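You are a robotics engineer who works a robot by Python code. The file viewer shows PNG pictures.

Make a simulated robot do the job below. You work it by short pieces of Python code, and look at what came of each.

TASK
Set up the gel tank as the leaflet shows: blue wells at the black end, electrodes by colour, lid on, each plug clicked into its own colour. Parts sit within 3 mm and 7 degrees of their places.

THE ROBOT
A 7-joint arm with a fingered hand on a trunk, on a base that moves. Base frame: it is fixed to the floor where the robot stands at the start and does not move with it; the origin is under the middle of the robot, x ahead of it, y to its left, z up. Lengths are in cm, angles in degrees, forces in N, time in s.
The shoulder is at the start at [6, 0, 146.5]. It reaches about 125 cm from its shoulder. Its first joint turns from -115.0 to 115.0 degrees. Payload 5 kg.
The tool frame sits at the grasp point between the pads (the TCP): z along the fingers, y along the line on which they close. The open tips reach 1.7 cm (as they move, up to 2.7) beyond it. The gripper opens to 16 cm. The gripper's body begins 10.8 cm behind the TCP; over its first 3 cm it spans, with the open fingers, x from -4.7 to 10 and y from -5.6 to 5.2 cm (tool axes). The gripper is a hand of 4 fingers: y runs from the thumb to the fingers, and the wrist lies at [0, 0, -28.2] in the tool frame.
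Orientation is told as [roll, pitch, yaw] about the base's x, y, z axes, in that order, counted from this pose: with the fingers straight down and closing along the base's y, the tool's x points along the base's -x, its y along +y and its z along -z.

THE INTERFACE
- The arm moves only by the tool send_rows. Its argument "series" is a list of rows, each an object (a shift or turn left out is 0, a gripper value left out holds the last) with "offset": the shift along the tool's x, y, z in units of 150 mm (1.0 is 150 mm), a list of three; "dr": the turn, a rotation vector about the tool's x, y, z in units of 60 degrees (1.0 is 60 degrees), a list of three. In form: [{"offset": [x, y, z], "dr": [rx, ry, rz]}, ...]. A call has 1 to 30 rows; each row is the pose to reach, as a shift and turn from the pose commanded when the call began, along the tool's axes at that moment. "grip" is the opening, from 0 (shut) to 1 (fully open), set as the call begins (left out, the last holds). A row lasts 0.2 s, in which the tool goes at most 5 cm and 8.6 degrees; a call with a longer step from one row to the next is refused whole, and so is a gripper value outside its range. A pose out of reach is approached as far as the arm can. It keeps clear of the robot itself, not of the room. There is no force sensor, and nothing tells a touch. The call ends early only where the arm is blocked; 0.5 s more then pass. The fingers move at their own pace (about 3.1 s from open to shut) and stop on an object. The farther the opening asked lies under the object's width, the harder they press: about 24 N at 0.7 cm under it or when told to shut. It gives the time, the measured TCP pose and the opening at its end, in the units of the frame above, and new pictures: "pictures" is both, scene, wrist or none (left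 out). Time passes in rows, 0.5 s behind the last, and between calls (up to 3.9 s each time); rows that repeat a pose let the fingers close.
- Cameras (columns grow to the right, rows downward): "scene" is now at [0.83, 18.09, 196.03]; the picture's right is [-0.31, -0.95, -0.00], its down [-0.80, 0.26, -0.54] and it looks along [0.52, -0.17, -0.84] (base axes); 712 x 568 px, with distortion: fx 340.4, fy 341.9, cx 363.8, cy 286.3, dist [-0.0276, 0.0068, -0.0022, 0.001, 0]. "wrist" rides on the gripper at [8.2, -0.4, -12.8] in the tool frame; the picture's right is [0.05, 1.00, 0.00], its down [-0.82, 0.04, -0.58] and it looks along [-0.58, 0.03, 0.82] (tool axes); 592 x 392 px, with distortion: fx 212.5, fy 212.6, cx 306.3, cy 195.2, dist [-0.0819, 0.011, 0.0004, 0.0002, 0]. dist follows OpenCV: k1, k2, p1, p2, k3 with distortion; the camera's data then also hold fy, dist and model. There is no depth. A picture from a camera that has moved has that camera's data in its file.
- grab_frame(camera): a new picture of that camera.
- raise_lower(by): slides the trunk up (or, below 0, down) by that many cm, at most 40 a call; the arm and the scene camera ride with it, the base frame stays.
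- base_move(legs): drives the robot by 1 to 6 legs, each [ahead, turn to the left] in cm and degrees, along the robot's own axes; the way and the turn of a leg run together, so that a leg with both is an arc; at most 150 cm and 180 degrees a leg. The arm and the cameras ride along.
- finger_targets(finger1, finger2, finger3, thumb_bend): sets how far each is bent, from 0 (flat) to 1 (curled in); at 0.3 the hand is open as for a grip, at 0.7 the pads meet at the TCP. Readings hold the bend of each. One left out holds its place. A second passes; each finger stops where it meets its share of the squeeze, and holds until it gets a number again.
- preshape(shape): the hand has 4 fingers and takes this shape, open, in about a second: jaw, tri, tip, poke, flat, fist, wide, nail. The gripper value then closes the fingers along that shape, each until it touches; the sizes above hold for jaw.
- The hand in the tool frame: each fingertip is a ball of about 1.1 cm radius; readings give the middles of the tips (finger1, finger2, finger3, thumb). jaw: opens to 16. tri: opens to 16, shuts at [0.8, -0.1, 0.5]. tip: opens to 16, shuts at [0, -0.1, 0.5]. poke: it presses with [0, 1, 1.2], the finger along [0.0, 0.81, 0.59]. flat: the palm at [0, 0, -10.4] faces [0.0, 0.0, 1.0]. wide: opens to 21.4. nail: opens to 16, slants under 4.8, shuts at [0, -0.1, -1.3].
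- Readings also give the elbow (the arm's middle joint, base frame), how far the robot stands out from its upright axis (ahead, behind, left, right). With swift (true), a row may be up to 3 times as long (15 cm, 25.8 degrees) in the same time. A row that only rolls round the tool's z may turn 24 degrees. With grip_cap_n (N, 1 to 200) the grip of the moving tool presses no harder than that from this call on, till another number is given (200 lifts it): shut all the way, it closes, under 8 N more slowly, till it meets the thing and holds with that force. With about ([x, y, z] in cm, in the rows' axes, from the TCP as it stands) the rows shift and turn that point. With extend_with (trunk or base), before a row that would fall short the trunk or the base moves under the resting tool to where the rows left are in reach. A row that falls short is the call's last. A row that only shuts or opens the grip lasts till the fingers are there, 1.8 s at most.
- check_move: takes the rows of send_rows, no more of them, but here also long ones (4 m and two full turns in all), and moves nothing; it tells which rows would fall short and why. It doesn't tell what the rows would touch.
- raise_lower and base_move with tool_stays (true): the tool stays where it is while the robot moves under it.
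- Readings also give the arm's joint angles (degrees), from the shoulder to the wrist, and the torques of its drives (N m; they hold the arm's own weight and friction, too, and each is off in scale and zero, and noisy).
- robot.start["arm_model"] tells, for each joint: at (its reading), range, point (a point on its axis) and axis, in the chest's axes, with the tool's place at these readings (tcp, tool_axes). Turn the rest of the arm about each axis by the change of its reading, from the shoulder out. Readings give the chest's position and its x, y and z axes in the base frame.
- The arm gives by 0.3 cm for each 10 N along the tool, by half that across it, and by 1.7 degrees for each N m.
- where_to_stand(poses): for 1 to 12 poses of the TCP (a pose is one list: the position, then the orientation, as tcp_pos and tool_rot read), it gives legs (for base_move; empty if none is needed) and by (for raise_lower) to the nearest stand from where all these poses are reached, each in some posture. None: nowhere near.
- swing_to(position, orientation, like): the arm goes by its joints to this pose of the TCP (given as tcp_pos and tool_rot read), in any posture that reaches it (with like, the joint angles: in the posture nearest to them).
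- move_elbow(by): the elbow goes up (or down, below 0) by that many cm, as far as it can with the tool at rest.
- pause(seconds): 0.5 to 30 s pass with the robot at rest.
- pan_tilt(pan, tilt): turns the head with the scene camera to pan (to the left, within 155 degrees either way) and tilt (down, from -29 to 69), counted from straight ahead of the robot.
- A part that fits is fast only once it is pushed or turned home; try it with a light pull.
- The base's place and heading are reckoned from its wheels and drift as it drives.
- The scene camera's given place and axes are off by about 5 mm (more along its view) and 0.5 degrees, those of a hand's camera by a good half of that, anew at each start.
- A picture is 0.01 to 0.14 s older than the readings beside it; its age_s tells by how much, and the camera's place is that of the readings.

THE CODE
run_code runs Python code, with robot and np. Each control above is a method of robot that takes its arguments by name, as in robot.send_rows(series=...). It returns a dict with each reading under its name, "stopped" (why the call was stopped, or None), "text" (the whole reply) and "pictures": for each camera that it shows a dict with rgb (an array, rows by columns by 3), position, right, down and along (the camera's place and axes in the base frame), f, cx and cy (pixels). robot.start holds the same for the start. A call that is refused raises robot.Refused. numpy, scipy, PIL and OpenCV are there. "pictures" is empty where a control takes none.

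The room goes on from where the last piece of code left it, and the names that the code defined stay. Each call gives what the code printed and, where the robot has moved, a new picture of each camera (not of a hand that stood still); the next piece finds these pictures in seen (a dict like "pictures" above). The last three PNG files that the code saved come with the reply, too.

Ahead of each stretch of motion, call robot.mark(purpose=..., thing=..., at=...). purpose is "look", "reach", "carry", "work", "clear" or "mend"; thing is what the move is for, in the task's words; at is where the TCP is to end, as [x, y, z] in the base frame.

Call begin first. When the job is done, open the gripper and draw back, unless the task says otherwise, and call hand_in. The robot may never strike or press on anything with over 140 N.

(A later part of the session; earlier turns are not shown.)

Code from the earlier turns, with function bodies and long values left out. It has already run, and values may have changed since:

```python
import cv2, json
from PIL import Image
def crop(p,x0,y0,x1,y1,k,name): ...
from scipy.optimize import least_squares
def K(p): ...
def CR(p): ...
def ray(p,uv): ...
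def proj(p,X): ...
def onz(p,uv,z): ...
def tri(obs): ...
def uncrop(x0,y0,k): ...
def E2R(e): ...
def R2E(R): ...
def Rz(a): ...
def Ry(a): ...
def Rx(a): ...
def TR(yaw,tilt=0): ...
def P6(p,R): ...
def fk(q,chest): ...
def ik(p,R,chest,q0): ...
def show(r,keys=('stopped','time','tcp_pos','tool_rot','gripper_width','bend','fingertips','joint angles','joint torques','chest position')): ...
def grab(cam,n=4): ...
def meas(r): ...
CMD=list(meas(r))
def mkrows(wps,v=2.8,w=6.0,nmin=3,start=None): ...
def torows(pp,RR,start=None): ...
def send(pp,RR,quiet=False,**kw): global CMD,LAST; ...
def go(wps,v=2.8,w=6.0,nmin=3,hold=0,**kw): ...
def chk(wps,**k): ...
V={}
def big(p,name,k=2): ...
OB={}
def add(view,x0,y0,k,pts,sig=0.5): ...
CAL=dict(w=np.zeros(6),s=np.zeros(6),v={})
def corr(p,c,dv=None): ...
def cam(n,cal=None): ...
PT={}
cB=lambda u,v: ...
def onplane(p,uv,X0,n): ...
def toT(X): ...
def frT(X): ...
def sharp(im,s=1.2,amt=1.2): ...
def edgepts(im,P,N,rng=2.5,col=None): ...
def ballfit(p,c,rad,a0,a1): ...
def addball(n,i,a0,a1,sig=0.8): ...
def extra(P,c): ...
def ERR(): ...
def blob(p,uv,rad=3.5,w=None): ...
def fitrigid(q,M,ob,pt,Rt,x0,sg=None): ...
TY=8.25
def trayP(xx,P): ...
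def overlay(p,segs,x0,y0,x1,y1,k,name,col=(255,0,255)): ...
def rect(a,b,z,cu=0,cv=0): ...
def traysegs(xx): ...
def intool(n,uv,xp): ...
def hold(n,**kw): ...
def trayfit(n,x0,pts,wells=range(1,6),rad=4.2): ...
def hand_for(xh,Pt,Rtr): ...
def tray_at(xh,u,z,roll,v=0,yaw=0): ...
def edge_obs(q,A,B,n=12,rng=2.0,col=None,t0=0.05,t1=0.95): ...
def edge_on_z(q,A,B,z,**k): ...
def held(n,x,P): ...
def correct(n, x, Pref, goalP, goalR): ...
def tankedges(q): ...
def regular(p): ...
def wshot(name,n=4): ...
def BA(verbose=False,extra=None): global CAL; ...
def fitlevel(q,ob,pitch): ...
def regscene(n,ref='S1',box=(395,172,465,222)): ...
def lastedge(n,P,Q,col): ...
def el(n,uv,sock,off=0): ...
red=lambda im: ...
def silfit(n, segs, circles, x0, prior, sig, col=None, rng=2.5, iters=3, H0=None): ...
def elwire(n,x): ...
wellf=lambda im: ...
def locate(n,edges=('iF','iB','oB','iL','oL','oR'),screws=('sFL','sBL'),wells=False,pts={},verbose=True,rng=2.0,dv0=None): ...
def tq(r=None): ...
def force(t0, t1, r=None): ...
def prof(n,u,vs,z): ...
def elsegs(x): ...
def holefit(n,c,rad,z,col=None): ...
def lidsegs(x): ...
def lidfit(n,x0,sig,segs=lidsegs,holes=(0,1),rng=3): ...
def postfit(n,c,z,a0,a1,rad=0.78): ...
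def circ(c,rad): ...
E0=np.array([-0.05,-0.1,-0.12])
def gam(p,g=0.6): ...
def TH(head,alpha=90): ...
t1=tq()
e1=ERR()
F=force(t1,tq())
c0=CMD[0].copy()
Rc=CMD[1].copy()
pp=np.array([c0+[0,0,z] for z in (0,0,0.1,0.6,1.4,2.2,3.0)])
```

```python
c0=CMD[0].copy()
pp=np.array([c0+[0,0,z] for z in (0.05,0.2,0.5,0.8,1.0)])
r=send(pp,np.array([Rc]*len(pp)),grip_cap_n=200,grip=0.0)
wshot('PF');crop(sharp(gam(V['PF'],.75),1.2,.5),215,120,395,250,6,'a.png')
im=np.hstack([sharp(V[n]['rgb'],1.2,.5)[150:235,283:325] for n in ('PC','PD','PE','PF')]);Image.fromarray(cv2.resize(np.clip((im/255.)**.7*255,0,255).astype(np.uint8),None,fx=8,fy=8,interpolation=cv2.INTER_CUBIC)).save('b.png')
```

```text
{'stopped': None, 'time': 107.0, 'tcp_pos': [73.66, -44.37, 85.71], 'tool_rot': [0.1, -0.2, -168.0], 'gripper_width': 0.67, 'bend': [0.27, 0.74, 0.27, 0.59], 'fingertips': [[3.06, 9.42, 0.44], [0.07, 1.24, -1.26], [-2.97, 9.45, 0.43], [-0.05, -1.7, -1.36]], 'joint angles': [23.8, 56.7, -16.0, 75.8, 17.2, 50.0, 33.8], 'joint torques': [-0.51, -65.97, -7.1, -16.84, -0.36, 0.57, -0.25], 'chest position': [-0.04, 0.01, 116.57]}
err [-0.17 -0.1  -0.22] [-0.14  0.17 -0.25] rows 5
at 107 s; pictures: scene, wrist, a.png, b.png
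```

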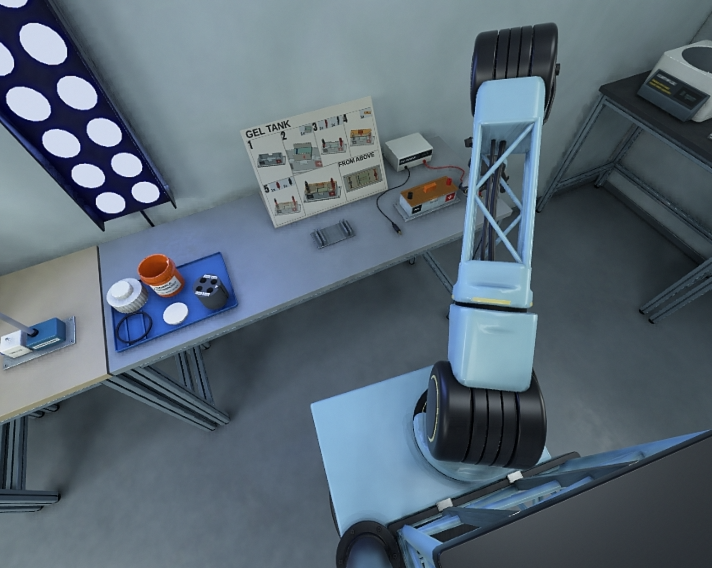

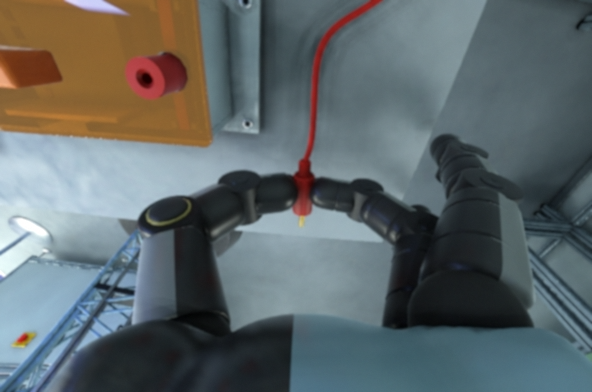

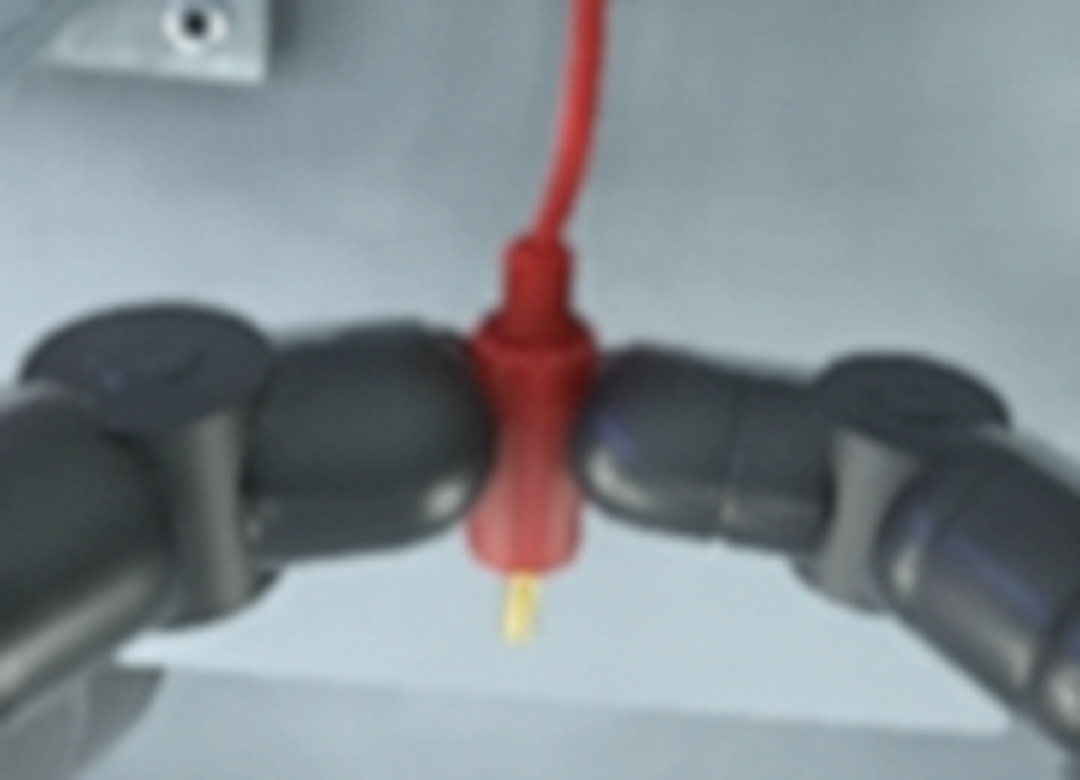

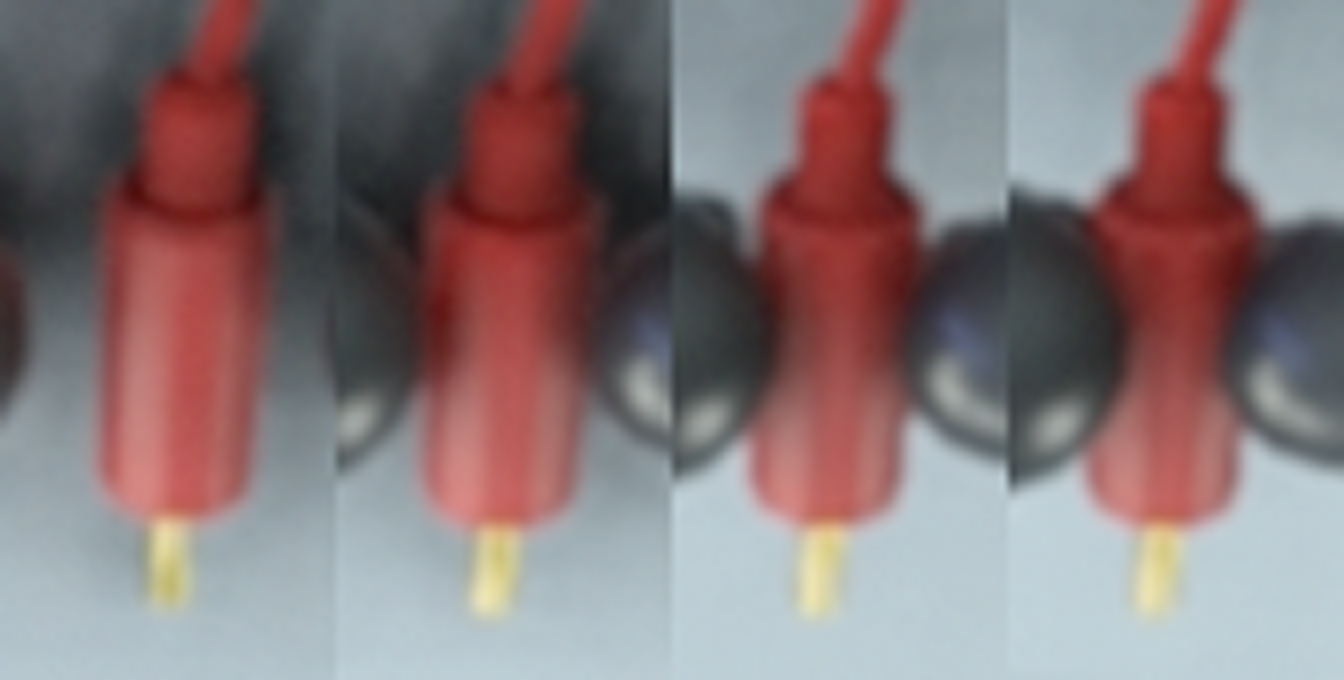

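```python
# pin tip in the tool frame
for n in ('PB','PC','PD','PE','PF'):
    q=corr(V[n],CAL['w']);pt,Rt=V[n]['tcp'];sc=blob(V[n],proj(q,PT['sFR'])[0],3.5,lambda im:-im.mean(-1));d=onz(q,sc,PT['sFR'][2])-PT['sFR'];CAL['v'][n]=np.r_[-d,0,0,0];print(n,d,pt)
u6=uncrop(215,120,6);q=cam('PD');pt,Rt=V['PD']['tcp'];pt=pt+CAL['v']['PD'][:3]
print('tri tip',tri([(cam('PD'),u6(524,641)),(cam('PA'),OB['rtip']['PA'][0]),(cam('M'),OB['rtip']['M'][0]),(cam('A'),OB['rtip']['A'][0]),(cam('G'),OB['rtip']['G'][0]),(cam('E'),OB['rtip']['E'][0])]),PT['rtip'])
for z in (82.8,82.9,83.0): X=onz(q,u6(524,641),z);print(z,toT(X),Rt.T@(X-pt))
def tool_on(n,uv,z):
    q=corr(V[n],CAL['w']);pt,Rt=V[n]['tcp'];return Rt.T@(onplane(q,uv,pt+Rt@[0,0,z],Rt[:,2])-pt)
tipH=tool_on('PF',u6(517,641),-1.08);relH=tool_on('PF',u6(539,245),-1.08);print(tipH,relH)
sR=PT['sR'].copy();sR[2]=89.5
Rins=TH(4);hov=sR+[0,0,1.0]-Rins@tipH;print(hov,toT(hov))
wps=[(CMD[0]+[0,0,4.5],TH(4,8)),(frT([-4.5,-13,95.5]),TH(4,45)),(hov+[-0.5,-0.8,1.8]-E0,TH(4,80)),(hov-E0,Rins)]
chk(wps,w=5.5)
```

```text
PB [ 0.   -0.14  0.  ] [ 73.67 -44.43  82.18]
PC [ 0.14 -0.16  0.  ] [ 73.74 -44.43  81.83]
PD [ 0.08 -0.12  0.  ] [ 73.75 -44.42  81.82]
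PE [ 0.04 -0.1   0.  ] [ 73.75 -44.42  84.87]
PF [-0.01 -0.15  0.  ] [ 73.64 -44.51  85.81]
tri tip (array([ 70.44, -44.95,  83.01]), [array([0.6, 0.4]), array([-0.2,  0. ]), array([ 0.3, -0. ]), array([-0.1,  0.2]), array([-0.1, -0.4]), array([-0., -0.])]) [ 70.42 -44.98  82.96]
82.8 [ -9.82 -14.99  82.8 ] [-3.47 -0.09 -0.96]
82.9 [ -9.73 -14.98  82.9 ] [-3.37 -0.09 -1.06]
83.0 [ -9.63 -14.97  83.  ] [-3.28 -0.09 -1.16]
[-3.36 -0.18 -1.08] [ 2.2  -0.18 -1.08]
[ 80.08 -36.21  93.86] [ 1.14 -7.76 93.86]
20 every row is in reach
fingertips at the last pose, as now bent (base frame): [[82.4, -45.3, 96.9], [79.1, -37.6, 93.9], [82.5, -45.4, 90.9], [78.3, -34.8, 93.9]]
at 107 s; pictures: scene, wrist
```

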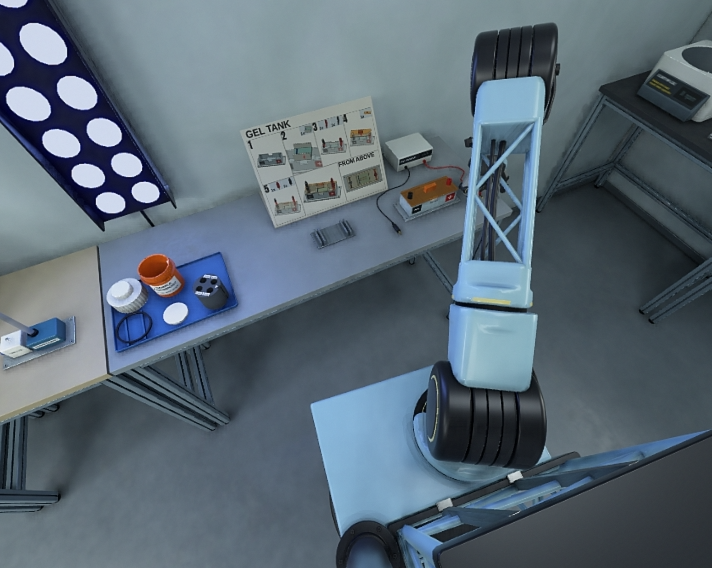

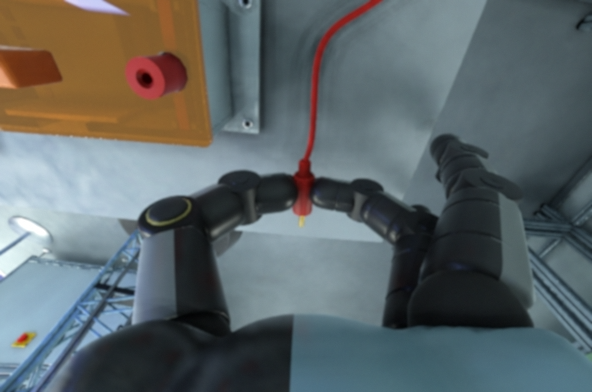

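```python
hov=hov+[0,0,0.4]
wps=[(CMD[0]+[0,0,4.5],TH(4,8)),(frT([-4.5,-13,95.7]),TH(4,45)),(hov+[-0.5,-0.8,1.6]-E0,TH(4,80)),(hov-E0,Rins)]
r=go(wps,w=5.0);print(r['elbow'])
wshot('PG');big(V['PG'],'a.png');crop(sharp(gam(V['PG'],.75),1.2,.5),255,140,355,270,9,'b.png')
```

```text
{'stopped': None, 'time': 112.1, 'tcp_pos': [79.99, -36.1, 94.36], 'tool_rot': [60.9, 89.8, -106.7], 'gripper_width': 0.57, 'bend': [0.27, 0.74, 0.27, 0.59], 'fingertips': [[3.06, 9.42, 0.44], [-0.04, 1.14, -1.29], [-2.97, 9.45, 0.43], [-0.05, -1.7, -1.36]], 'joint angles': [94.4, 110.0, 81.2, 103.0, 45.7, 3.8, -67.4], 'joint torques': [-0.8, -48.59, 19.91, 10.23, 0.01, 2.44, -0.3], 'chest position': [-0.05, 0.01, 116.54]}
err [-0.14  0.01 -0.02] [-0.19  0.06  0.15] rows 22
[6.91, -46.9, 98.72]
at 112 s; pictures: scene, wrist, a.png, b.png
```

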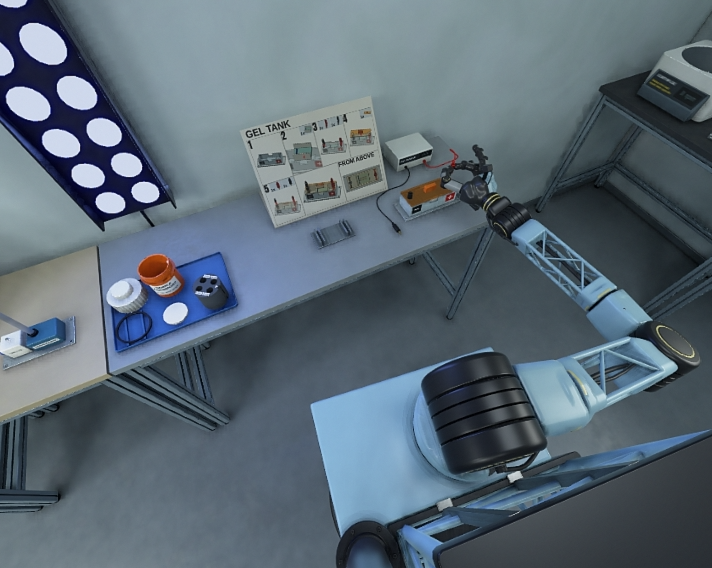

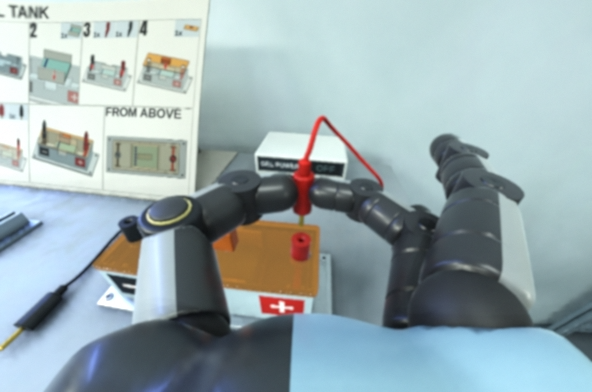

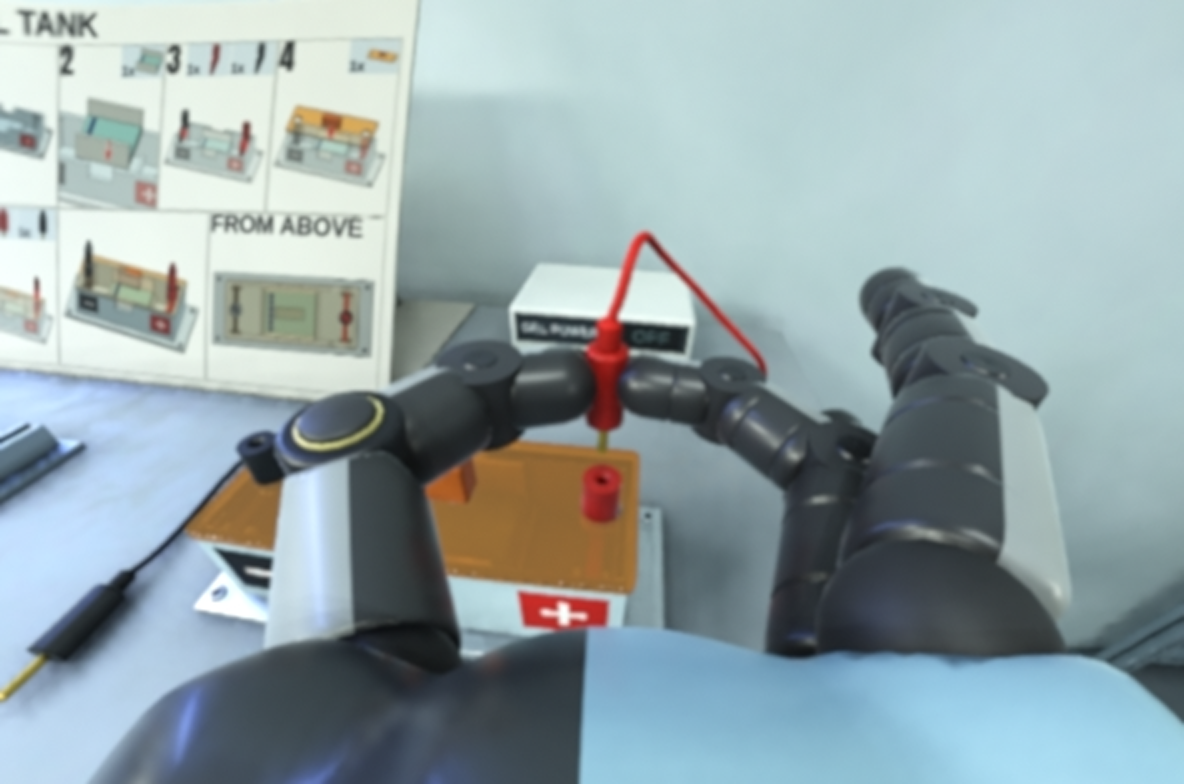

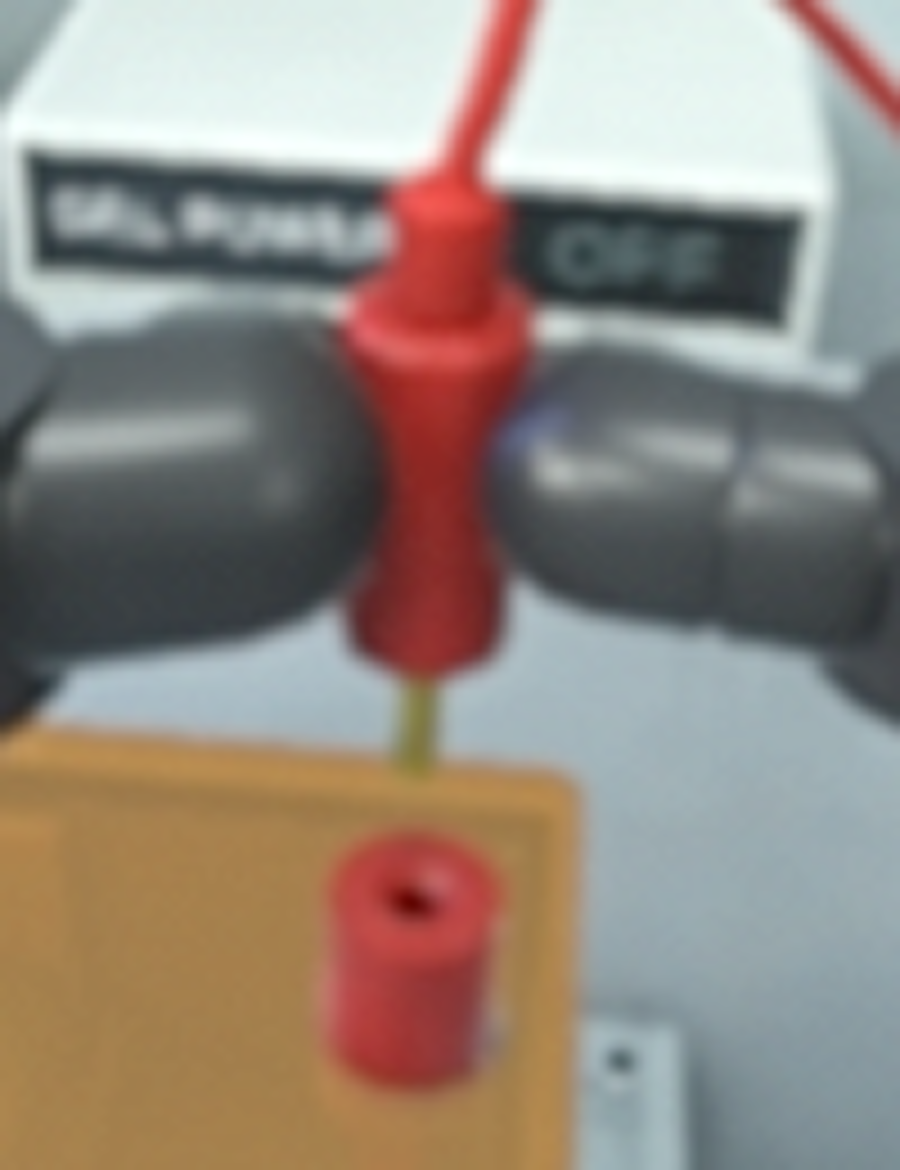

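```python
ug=uncrop(255,140,9);u2=uncrop(0,0,2)
pts=dict(sR=ug(415,893),sBR=ug(620,1060),sFL=blob(V['PG'],u2(218,595),3,lambda im:-im.mean(-1)),sB=u2(256,444),labR=u2(564,612),btip=u2(2,699))
CAL['v']['PG']=np.zeros(6)
for k,uv in pts.items(): print(k,proj(cam('PG'),PT[k])[0]-uv)
def locpts(n,pts,sg,prior=np.array([.2,.2,.2,.15,.15,.15])):
    def f(d):
        q=corr(V[n],CAL['w'],d);return np.concatenate([d/prior]+[(proj(q,PT[k])[0]-np.array(uv))/sg.get(k,.6) for k,uv in pts.items()])
    rr=least_squares(f,np.zeros(6),loss='soft_l1');CAL['v'][n]=rr.x;print(n,'dv',rr.x,'sd',np.sqrt(np.diag(np.linalg.inv(rr.jac.T@rr.jac)))[:3],'res',rr.fun[6:])
locpts('PG',pts,dict(sR=.3,btip=3,sB=1,labR=1))
tipH=tool_on('PG',ug(416,775),-1.08);relH=tool_on('PG',ug(452,190),-1.08);print(tipH,relH)
Z6=np.zeros(6);print('tip',toT(held('PG',Z6,tipH)),'rear',toT(held('PG',Z6,relH)),'socket',toT(PT['sR']))
q=cam('PG');tp=held('PG',Z6,tipH)
qq=dict(q);qq['rgb']=sharp(gam(V['PG'],.75),1.2,.5)
overlay(qq,[circ([tp[0],tp[1],PT['sR'][2]],.8),circ([tp[0],tp[1],PT['sR'][2]],.2),circ(tp,.2),circ(tp+[0,0,1.6],.65),circ(tp+[0,0,4.6],.65)],275,165,330,265,12,'a.png',(0,255,0))
```

```text
sR [-0.32 -0.8 ]
sBR [-1.12  0.5 ]
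sFL [ 0.06 -1.08]
sB [ 1.67 -0.73]
labR [ 0.39 -0.74]
btip [-2.22 -1.78]
PG dv [ 0.08  0.04 -0.01  0.06  0.07 -0.02] sd [0.06 0.03 0.06] res [ 0.02 -0.3  -1.26  1.63 -0.13 -0.26  1.37  0.05  0.73  0.2  -0.95 -0.1 ]
[-3.28 -0.18 -1.08] [ 2.18 -0.15 -1.08]
tip [ 0.   -7.6  91.05] rear [ 0.02 -7.62 96.51] socket [ 0.05 -7.65 89.57]
at 112 s; pictures: a.png
```

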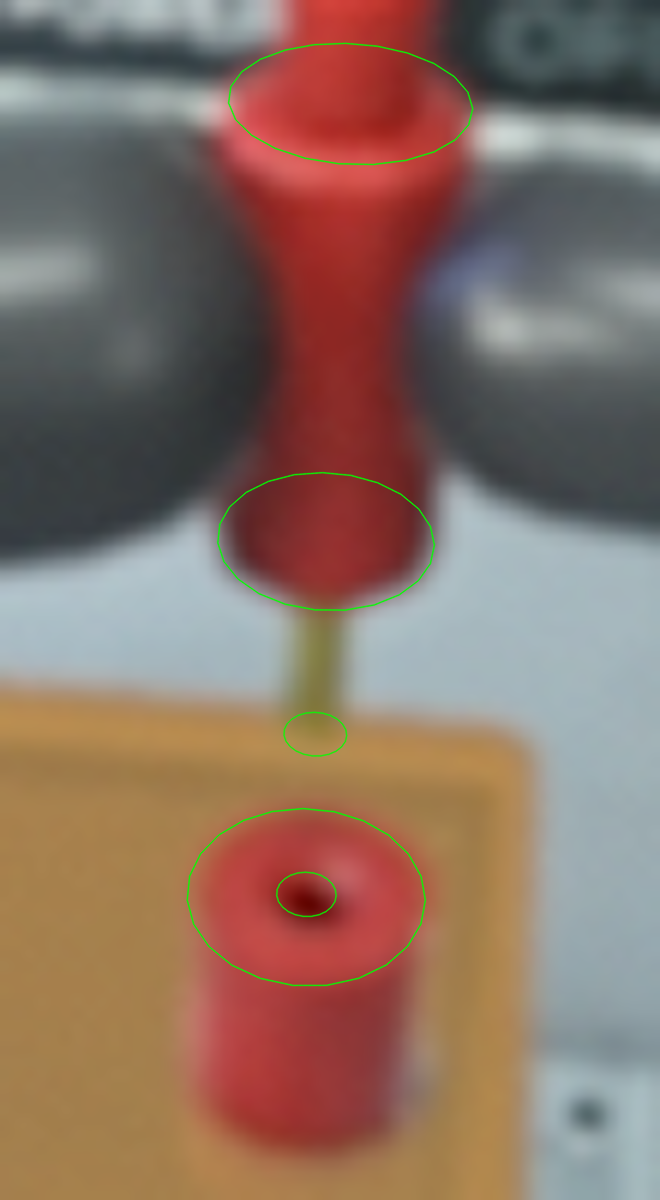

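```python
robot.mark(purpose='work',thing='red plug',at=[80.0,-36.1,91.2])
t0=tq();e0=ERR();c0=CMD[0]+Rz(TY)@np.array([0.04,-0.05,0]);Rc=CMD[1].copy()
r=go([(c0+[0,0,-0.6],Rc),(c0+[0,0,-2.1],Rc)],v=0.45);F=force(t0,tq());print('F',F,ERR()-e0)
wshot('PH');crop(sharp(gam(V['PH'],.75),1.2,.5),255,140,355,270,9,'b.png')
```

```text
{'stopped': None, 'time': 113.9, 'tcp_pos': [80.17, -36.26, 92.27], 'tool_rot': [45.2, 89.9, -122.4], 'gripper_width': 0.57, 'bend': [0.27, 0.74, 0.27, 0.59], 'fingertips': [[3.06, 9.42, 0.44], [-0.04, 1.14, -1.29], [-2.97, 9.45, 0.43], [-0.05, -1.7, -1.36]], 'joint angles': [94.0, 109.8, 79.0, 101.7, 54.0, 6.2, -75.9], 'joint torques': [0.5, -45.91, 17.96, 7.69, -0.31, 1.64, -0.43], 'chest position': [0.08, -0.03, 116.42]}
err [-0.   -0.11 -0.01] [-0.08  0.05  0.15] rows 7
F [0.99 1.09 3.16] [ 0.13 -0.12  0.01]
at 114 s; pictures: scene, wrist, b.png
```

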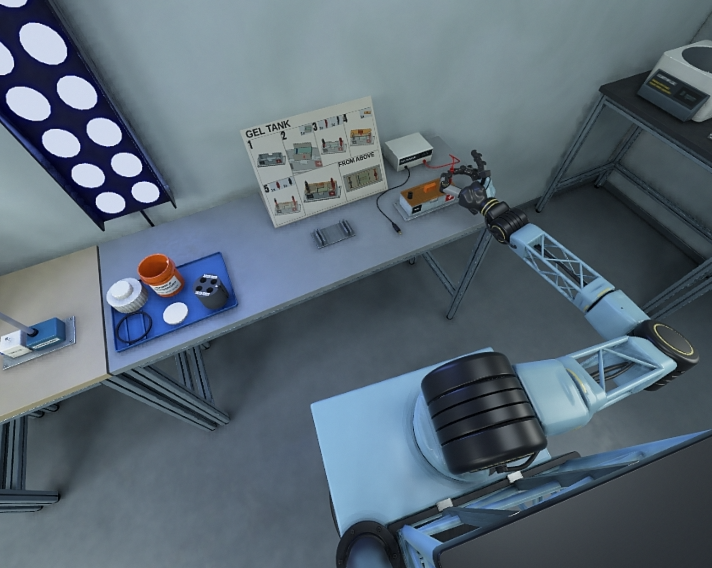

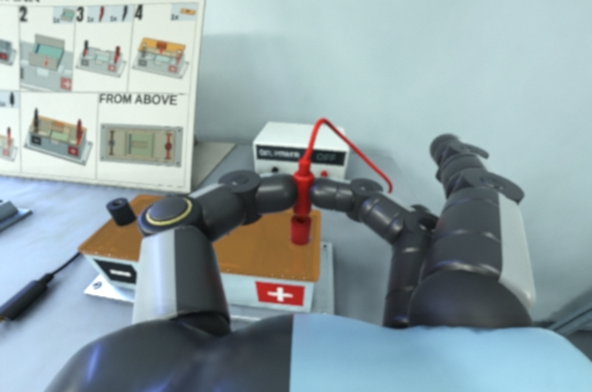

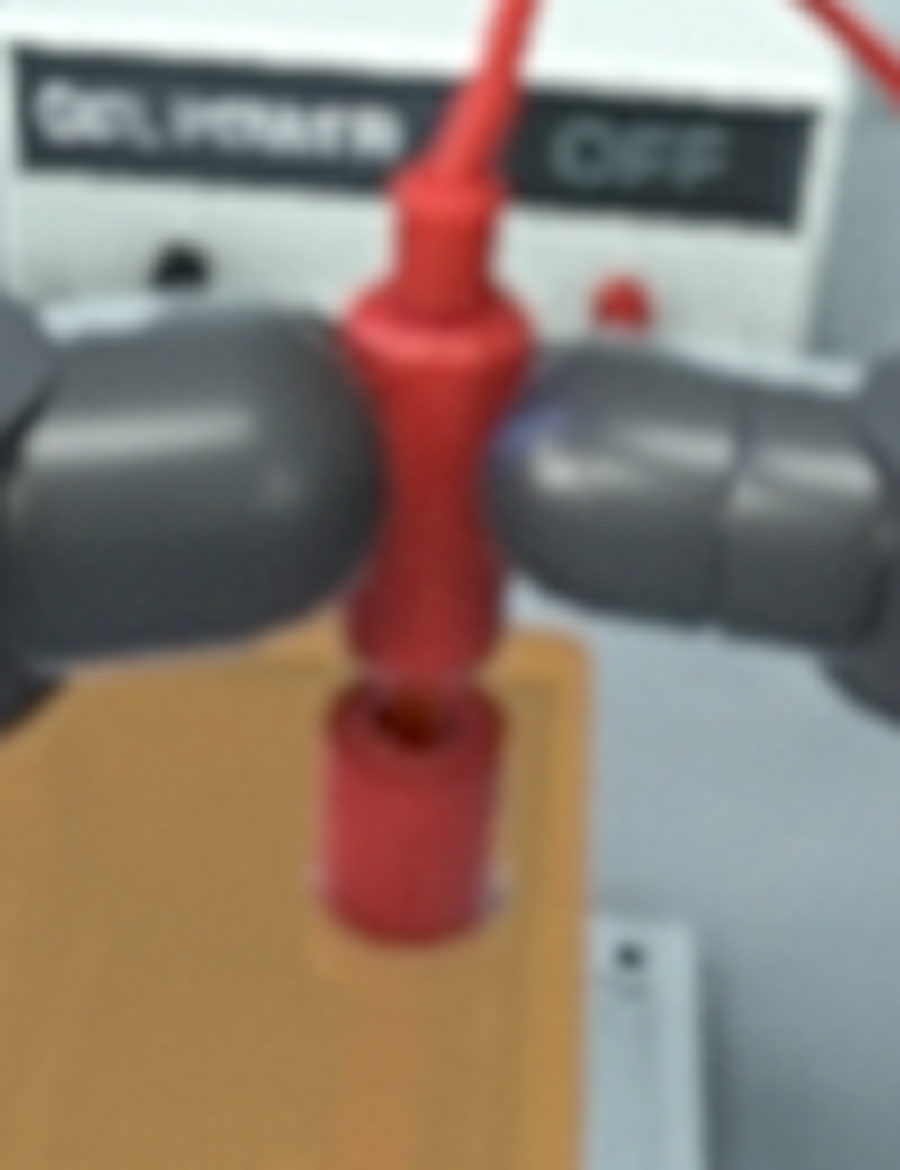

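```python
t1=tq();e1=ERR();c1=CMD[0].copy()
r=go([(c1+[0,0,-1.25],Rc)],v=0.3);F=force(t0,tq());print('F',F,ERR()-e1)
wshot('PI');crop(sharp(gam(V['PI'],.75),1.2,.5),255,140,355,270,9,'b.png')
```

```text
{'stopped': None, 'time': 115.3, 'tcp_pos': [79.97, -36.34, 91.41], 'tool_rot': [51.1, 89.9, -116.6], 'gripper_width': 0.56, 'bend': [0.27, 0.74, 0.27, 0.59], 'fingertips': [[3.06, 9.42, 0.44], [-0.02, 1.14, -1.21], [-2.97, 9.45, 0.43], [-0.05, -1.7, -1.36]], 'joint angles': [93.8, 109.3, 77.5, 101.2, 59.0, 7.8, -80.7], 'joint torques': [-0.61, -42.99, 11.4, 6.38, -0.47, 0.09, -0.66], 'chest position': [-0.13, -0.07, 116.56]}
err [-0.2  -0.19  0.38] [-0.09  0.04  0.05] rows 6
F [ 2.69 -0.94  9.74] [-0.2  -0.08  0.39]
at 115 s; pictures: scene, wrist, b.png
```

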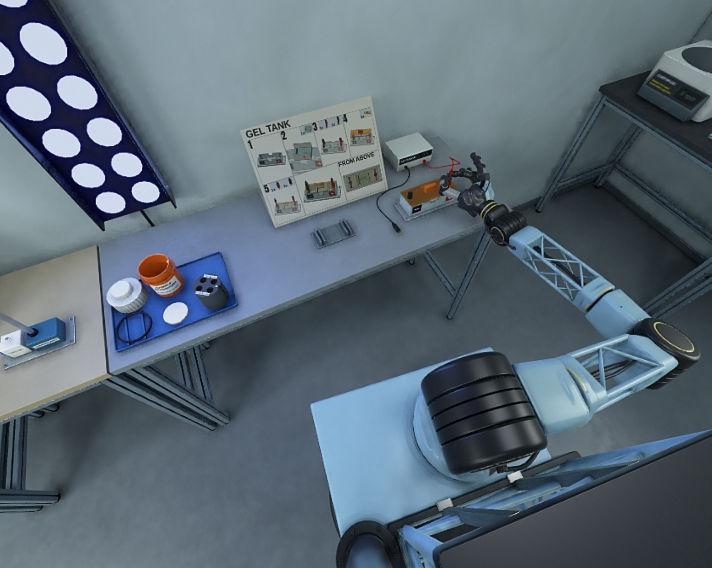

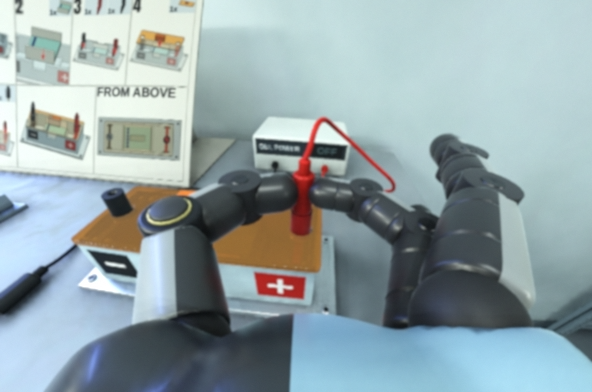

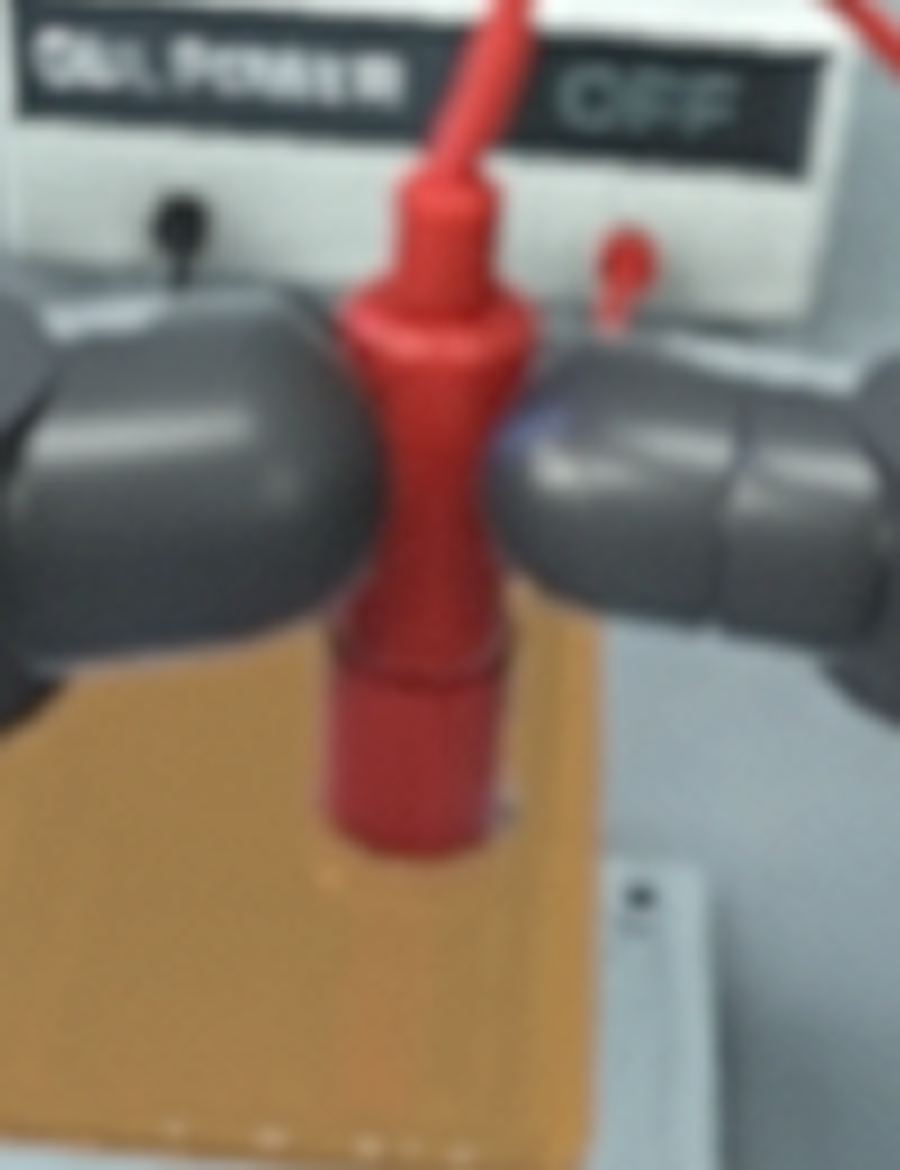

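```python
r=go([(c1+[0,0,-1.75],Rc)],v=0.25);F=force(t0,tq());print('F',F,ERR()-e1)
wshot('PJ')
def strip(ns,box,k,name,g=.7):
    x0,y0,x1,y1=box;im=np.hstack([sharp(V[n]['rgb'],1.2,.5)[y0:y1,x0:x1] for n in ns]);Image.fromarray(cv2.resize(np.clip((im/255.)**g*255,0,255).astype(np.uint8),None,fx=k,fy=k,interpolation=cv2.INTER_CUBIC)).save(name)
strip(('PH','PI','PJ'),(280,150,335,250),8,'a.png')
```

```text
{'stopped': None, 'time': 116.5, 'tcp_pos': [79.96, -36.36, 91.22], 'tool_rot': [114.0, 89.9, -53.6], 'gripper_width': 0.53, 'bend': [0.27, 0.74, 0.27, 0.59], 'fingertips': [[3.06, 9.42, 0.44], [-0.02, 1.14, -1.21], [-2.97, 9.45, 0.43], [-0.02, -1.57, -1.39]], 'joint angles': [93.7, 109.3, 77.4, 101.0, 58.8, 8.1, -80.6], 'joint torques': [-2.1, -39.68, 3.23, 2.55, -0.73, -2.49, -0.33], 'chest position': [-0.18, -0.04, 116.56]}
err [-0.21 -0.21  0.69] [-0.08 -0.06  0.15] rows 4
F [ 0.41 -1.37 19.67] [-0.21 -0.1   0.7 ]
at 117 s; pictures: scene, wrist, a.png
```

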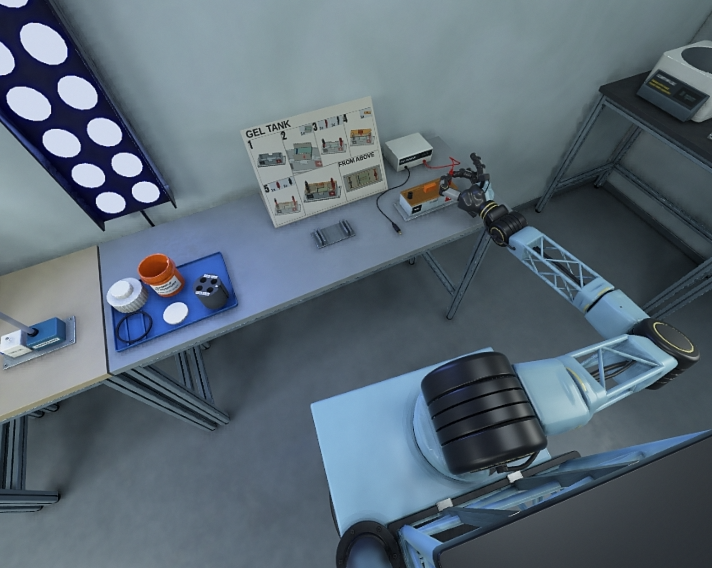

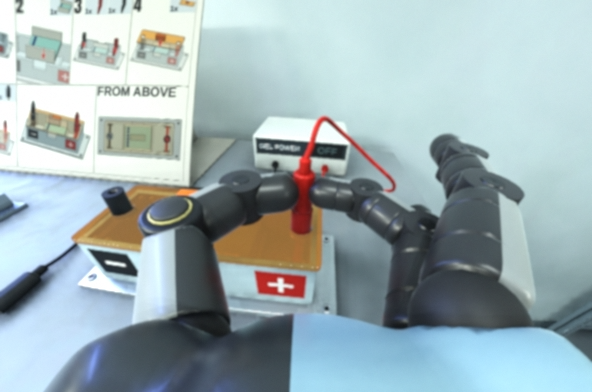

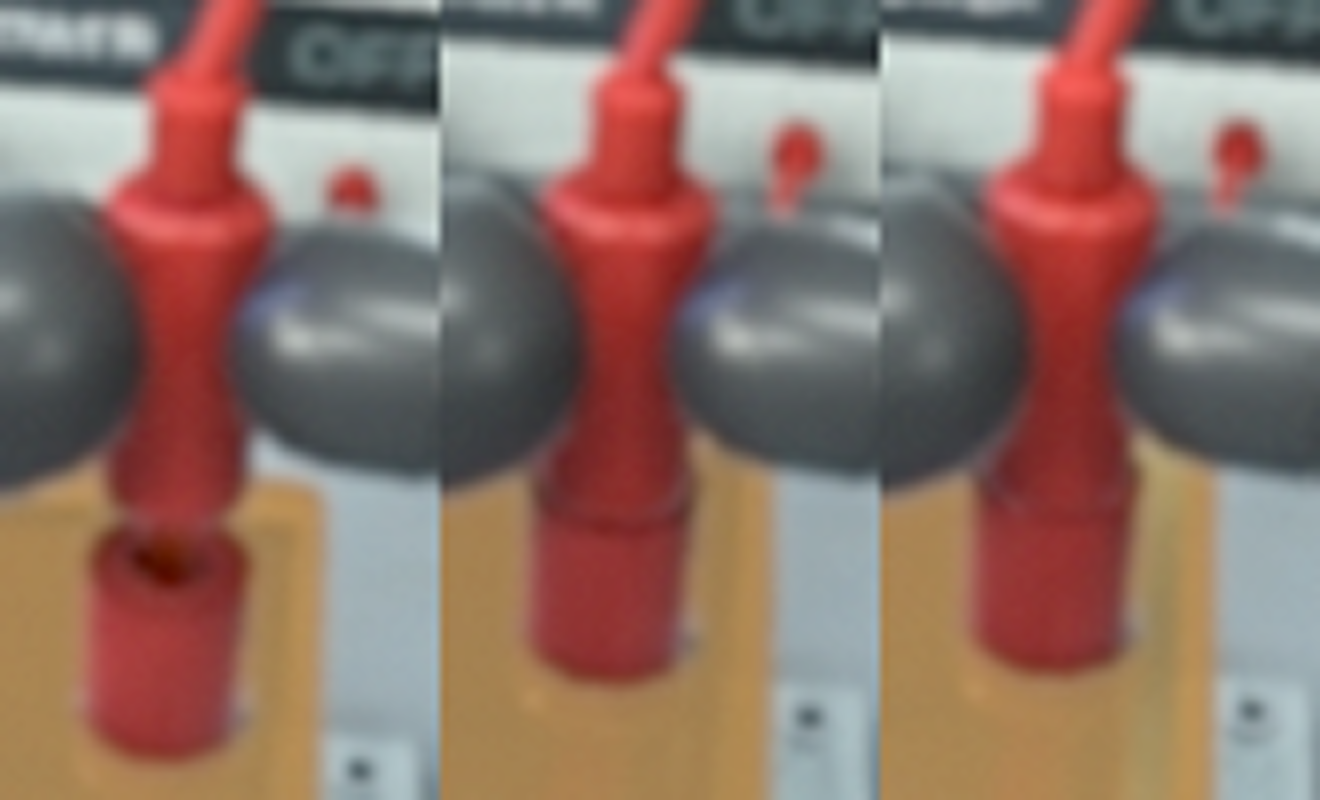

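```python
r=go([(c1+[0,0,-0.55],Rc)],v=0.4);F=force(t0,tq());print('F',F,ERR()-e1)
wshot('PK');strip(('PI','PJ','PK'),(280,150,335,250),8,'a.png')
```

```text
{'stopped': None, 'time': 117.9, 'tcp_pos': [80.08, -36.27, 91.52], 'tool_rot': [25.0, 89.9, -142.8], 'gripper_width': 0.53, 'bend': [0.27, 0.74, 0.27, 0.59], 'fingertips': [[3.06, 9.42, 0.44], [-0.02, 1.14, -1.21], [-2.97, 9.45, 0.43], [-0.02, -1.57, -1.39]], 'joint angles': [93.8, 109.2, 77.9, 101.4, 58.8, 7.4, -80.4], 'joint torques': [-1.39, -47.18, 20.27, 8.32, -0.46, 2.86, -0.53], 'chest position': [0.06, -0.05, 116.57]}
err [-0.09 -0.12 -0.21] [-0.06  0.08 -0.05] rows 5
F [-2.18  0.38 -0.88] [-0.09 -0.01 -0.2 ]
at 118 s; pictures: scene, wrist, a.png
```

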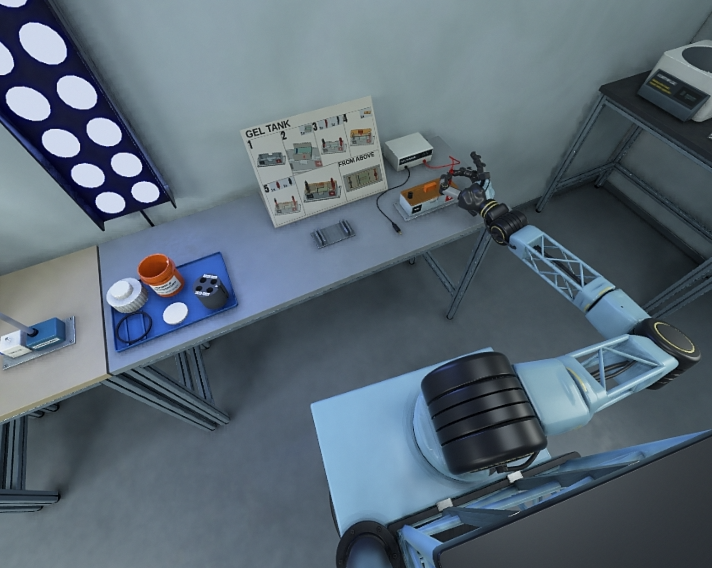

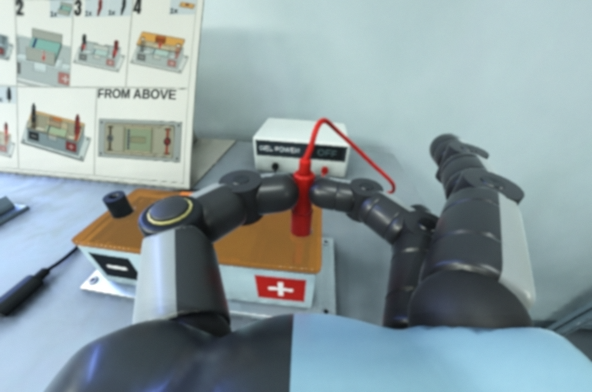

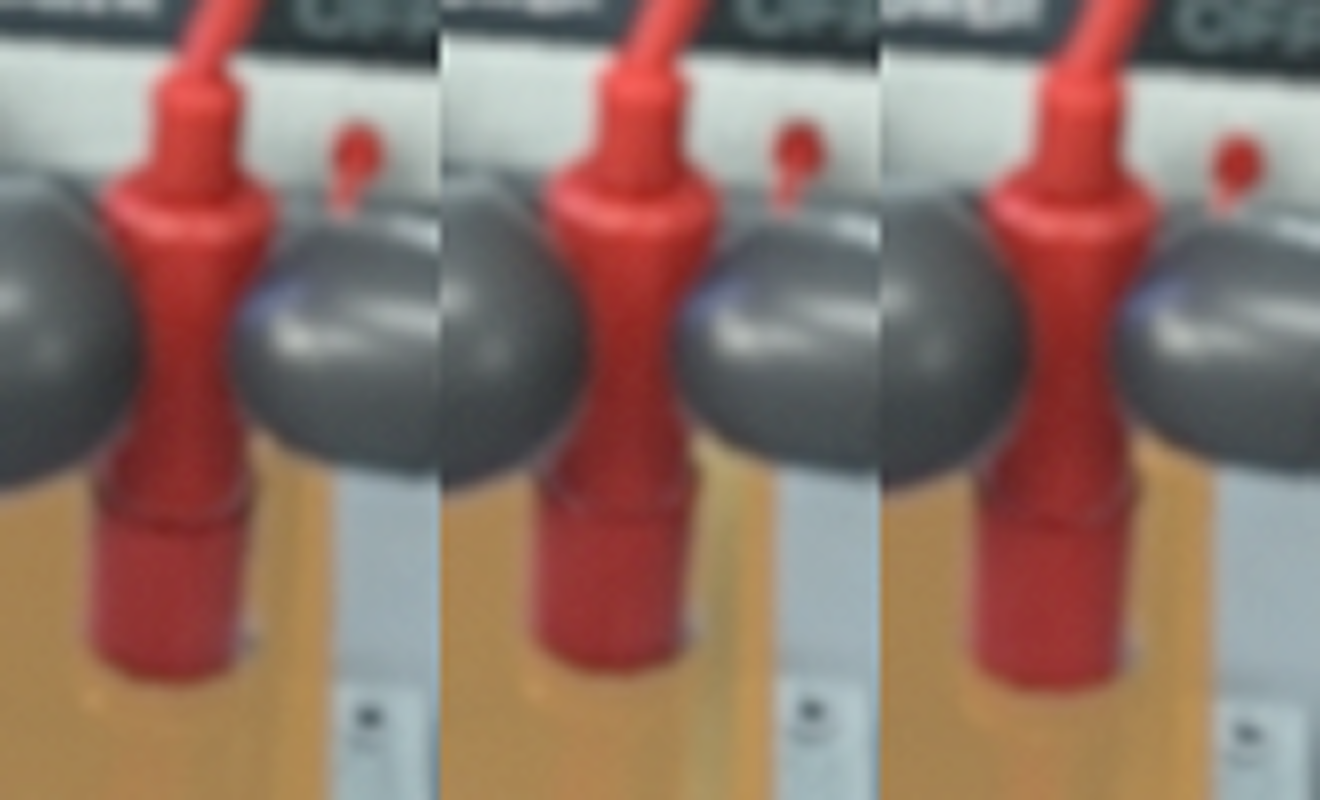

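```python
r=go([(c1+[0,0,-1.1],Rc)],v=0.4,nmin=2);print('F',force(t0,tq()))
robot.mark(purpose='clear',thing='red plug',at=[73.5,-37.5,94.5])
c0=CMD[0].copy();zt=Rc[:,2]
pp=np.array([c0+[0,0,.15],c0+[0,0,.25],c0+[0,0,.35],c0+[0,0,.5]-0.4*zt,c0+[0,0,.8]-1.5*zt,c0+[0,0,1.4]-3.2*zt,c0+[0,0,2.3]-5.0*zt,c0+[0,0,3.0]-6.2*zt])
r=send(pp,np.array([Rc]*len(pp)),grip=2.2/16)
wshot('PL');big(V['PL'],'a.png');crop(sharp(gam(V['PL'],.75),1.2,.5),255,100,355,250,8,'b.png')
```

```text
{'stopped': None, 'time': 118.8, 'tcp_pos': [79.86, -36.25, 91.35], 'tool_rot': [96.5, 89.8, -71.3], 'gripper_width': 0.53, 'bend': [0.27, 0.74, 0.27, 0.59], 'fingertips': [[3.06, 9.42, 0.44], [-0.02, 1.14, -1.21], [-2.97, 9.45, 0.43], [-0.02, -1.57, -1.39]], 'joint angles': [93.8, 109.4, 77.6, 101.2, 58.6, 7.8, -80.4], 'joint torques': [-1.94, -45.6, 16.68, 8.83, -0.35, 1.29, -0.49], 'chest position': [0.01, -0.04, 116.59]}
err [-0.31 -0.1   0.17] [-0.19 -0.06 -0.05] rows 3
F [-1.42 -0.96  4.54]
{'stopped': None, 'time': 121.0, 'tcp_pos': [73.9, -37.48, 94.1], 'tool_rot': [38.3, 89.9, -129.3], 'gripper_width': 2.25, 'bend': [0.02, 0.7, 0.01, 0.55], 'fingertips': [[3.1, 12.36, -1.53], [0.0, 2.16, -1.17], [-3.0, 12.47, -1.46], [0.03, -2.4, -1.41]], 'joint angles': [100.8, 105.2, 75.4, 108.0, 59.3, 8.7, -78.7], 'joint torques': [-1.62, -47.13, 19.6, 6.92, -0.34, 2.67, -0.38], 'chest position': [0.05, 0.06, 116.49]}
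err [-0.21 -0.01 -0.08] [-0.08  0.06  0.15] rows 8
at 121 s; pictures: scene, wrist, a.png, b.png
```

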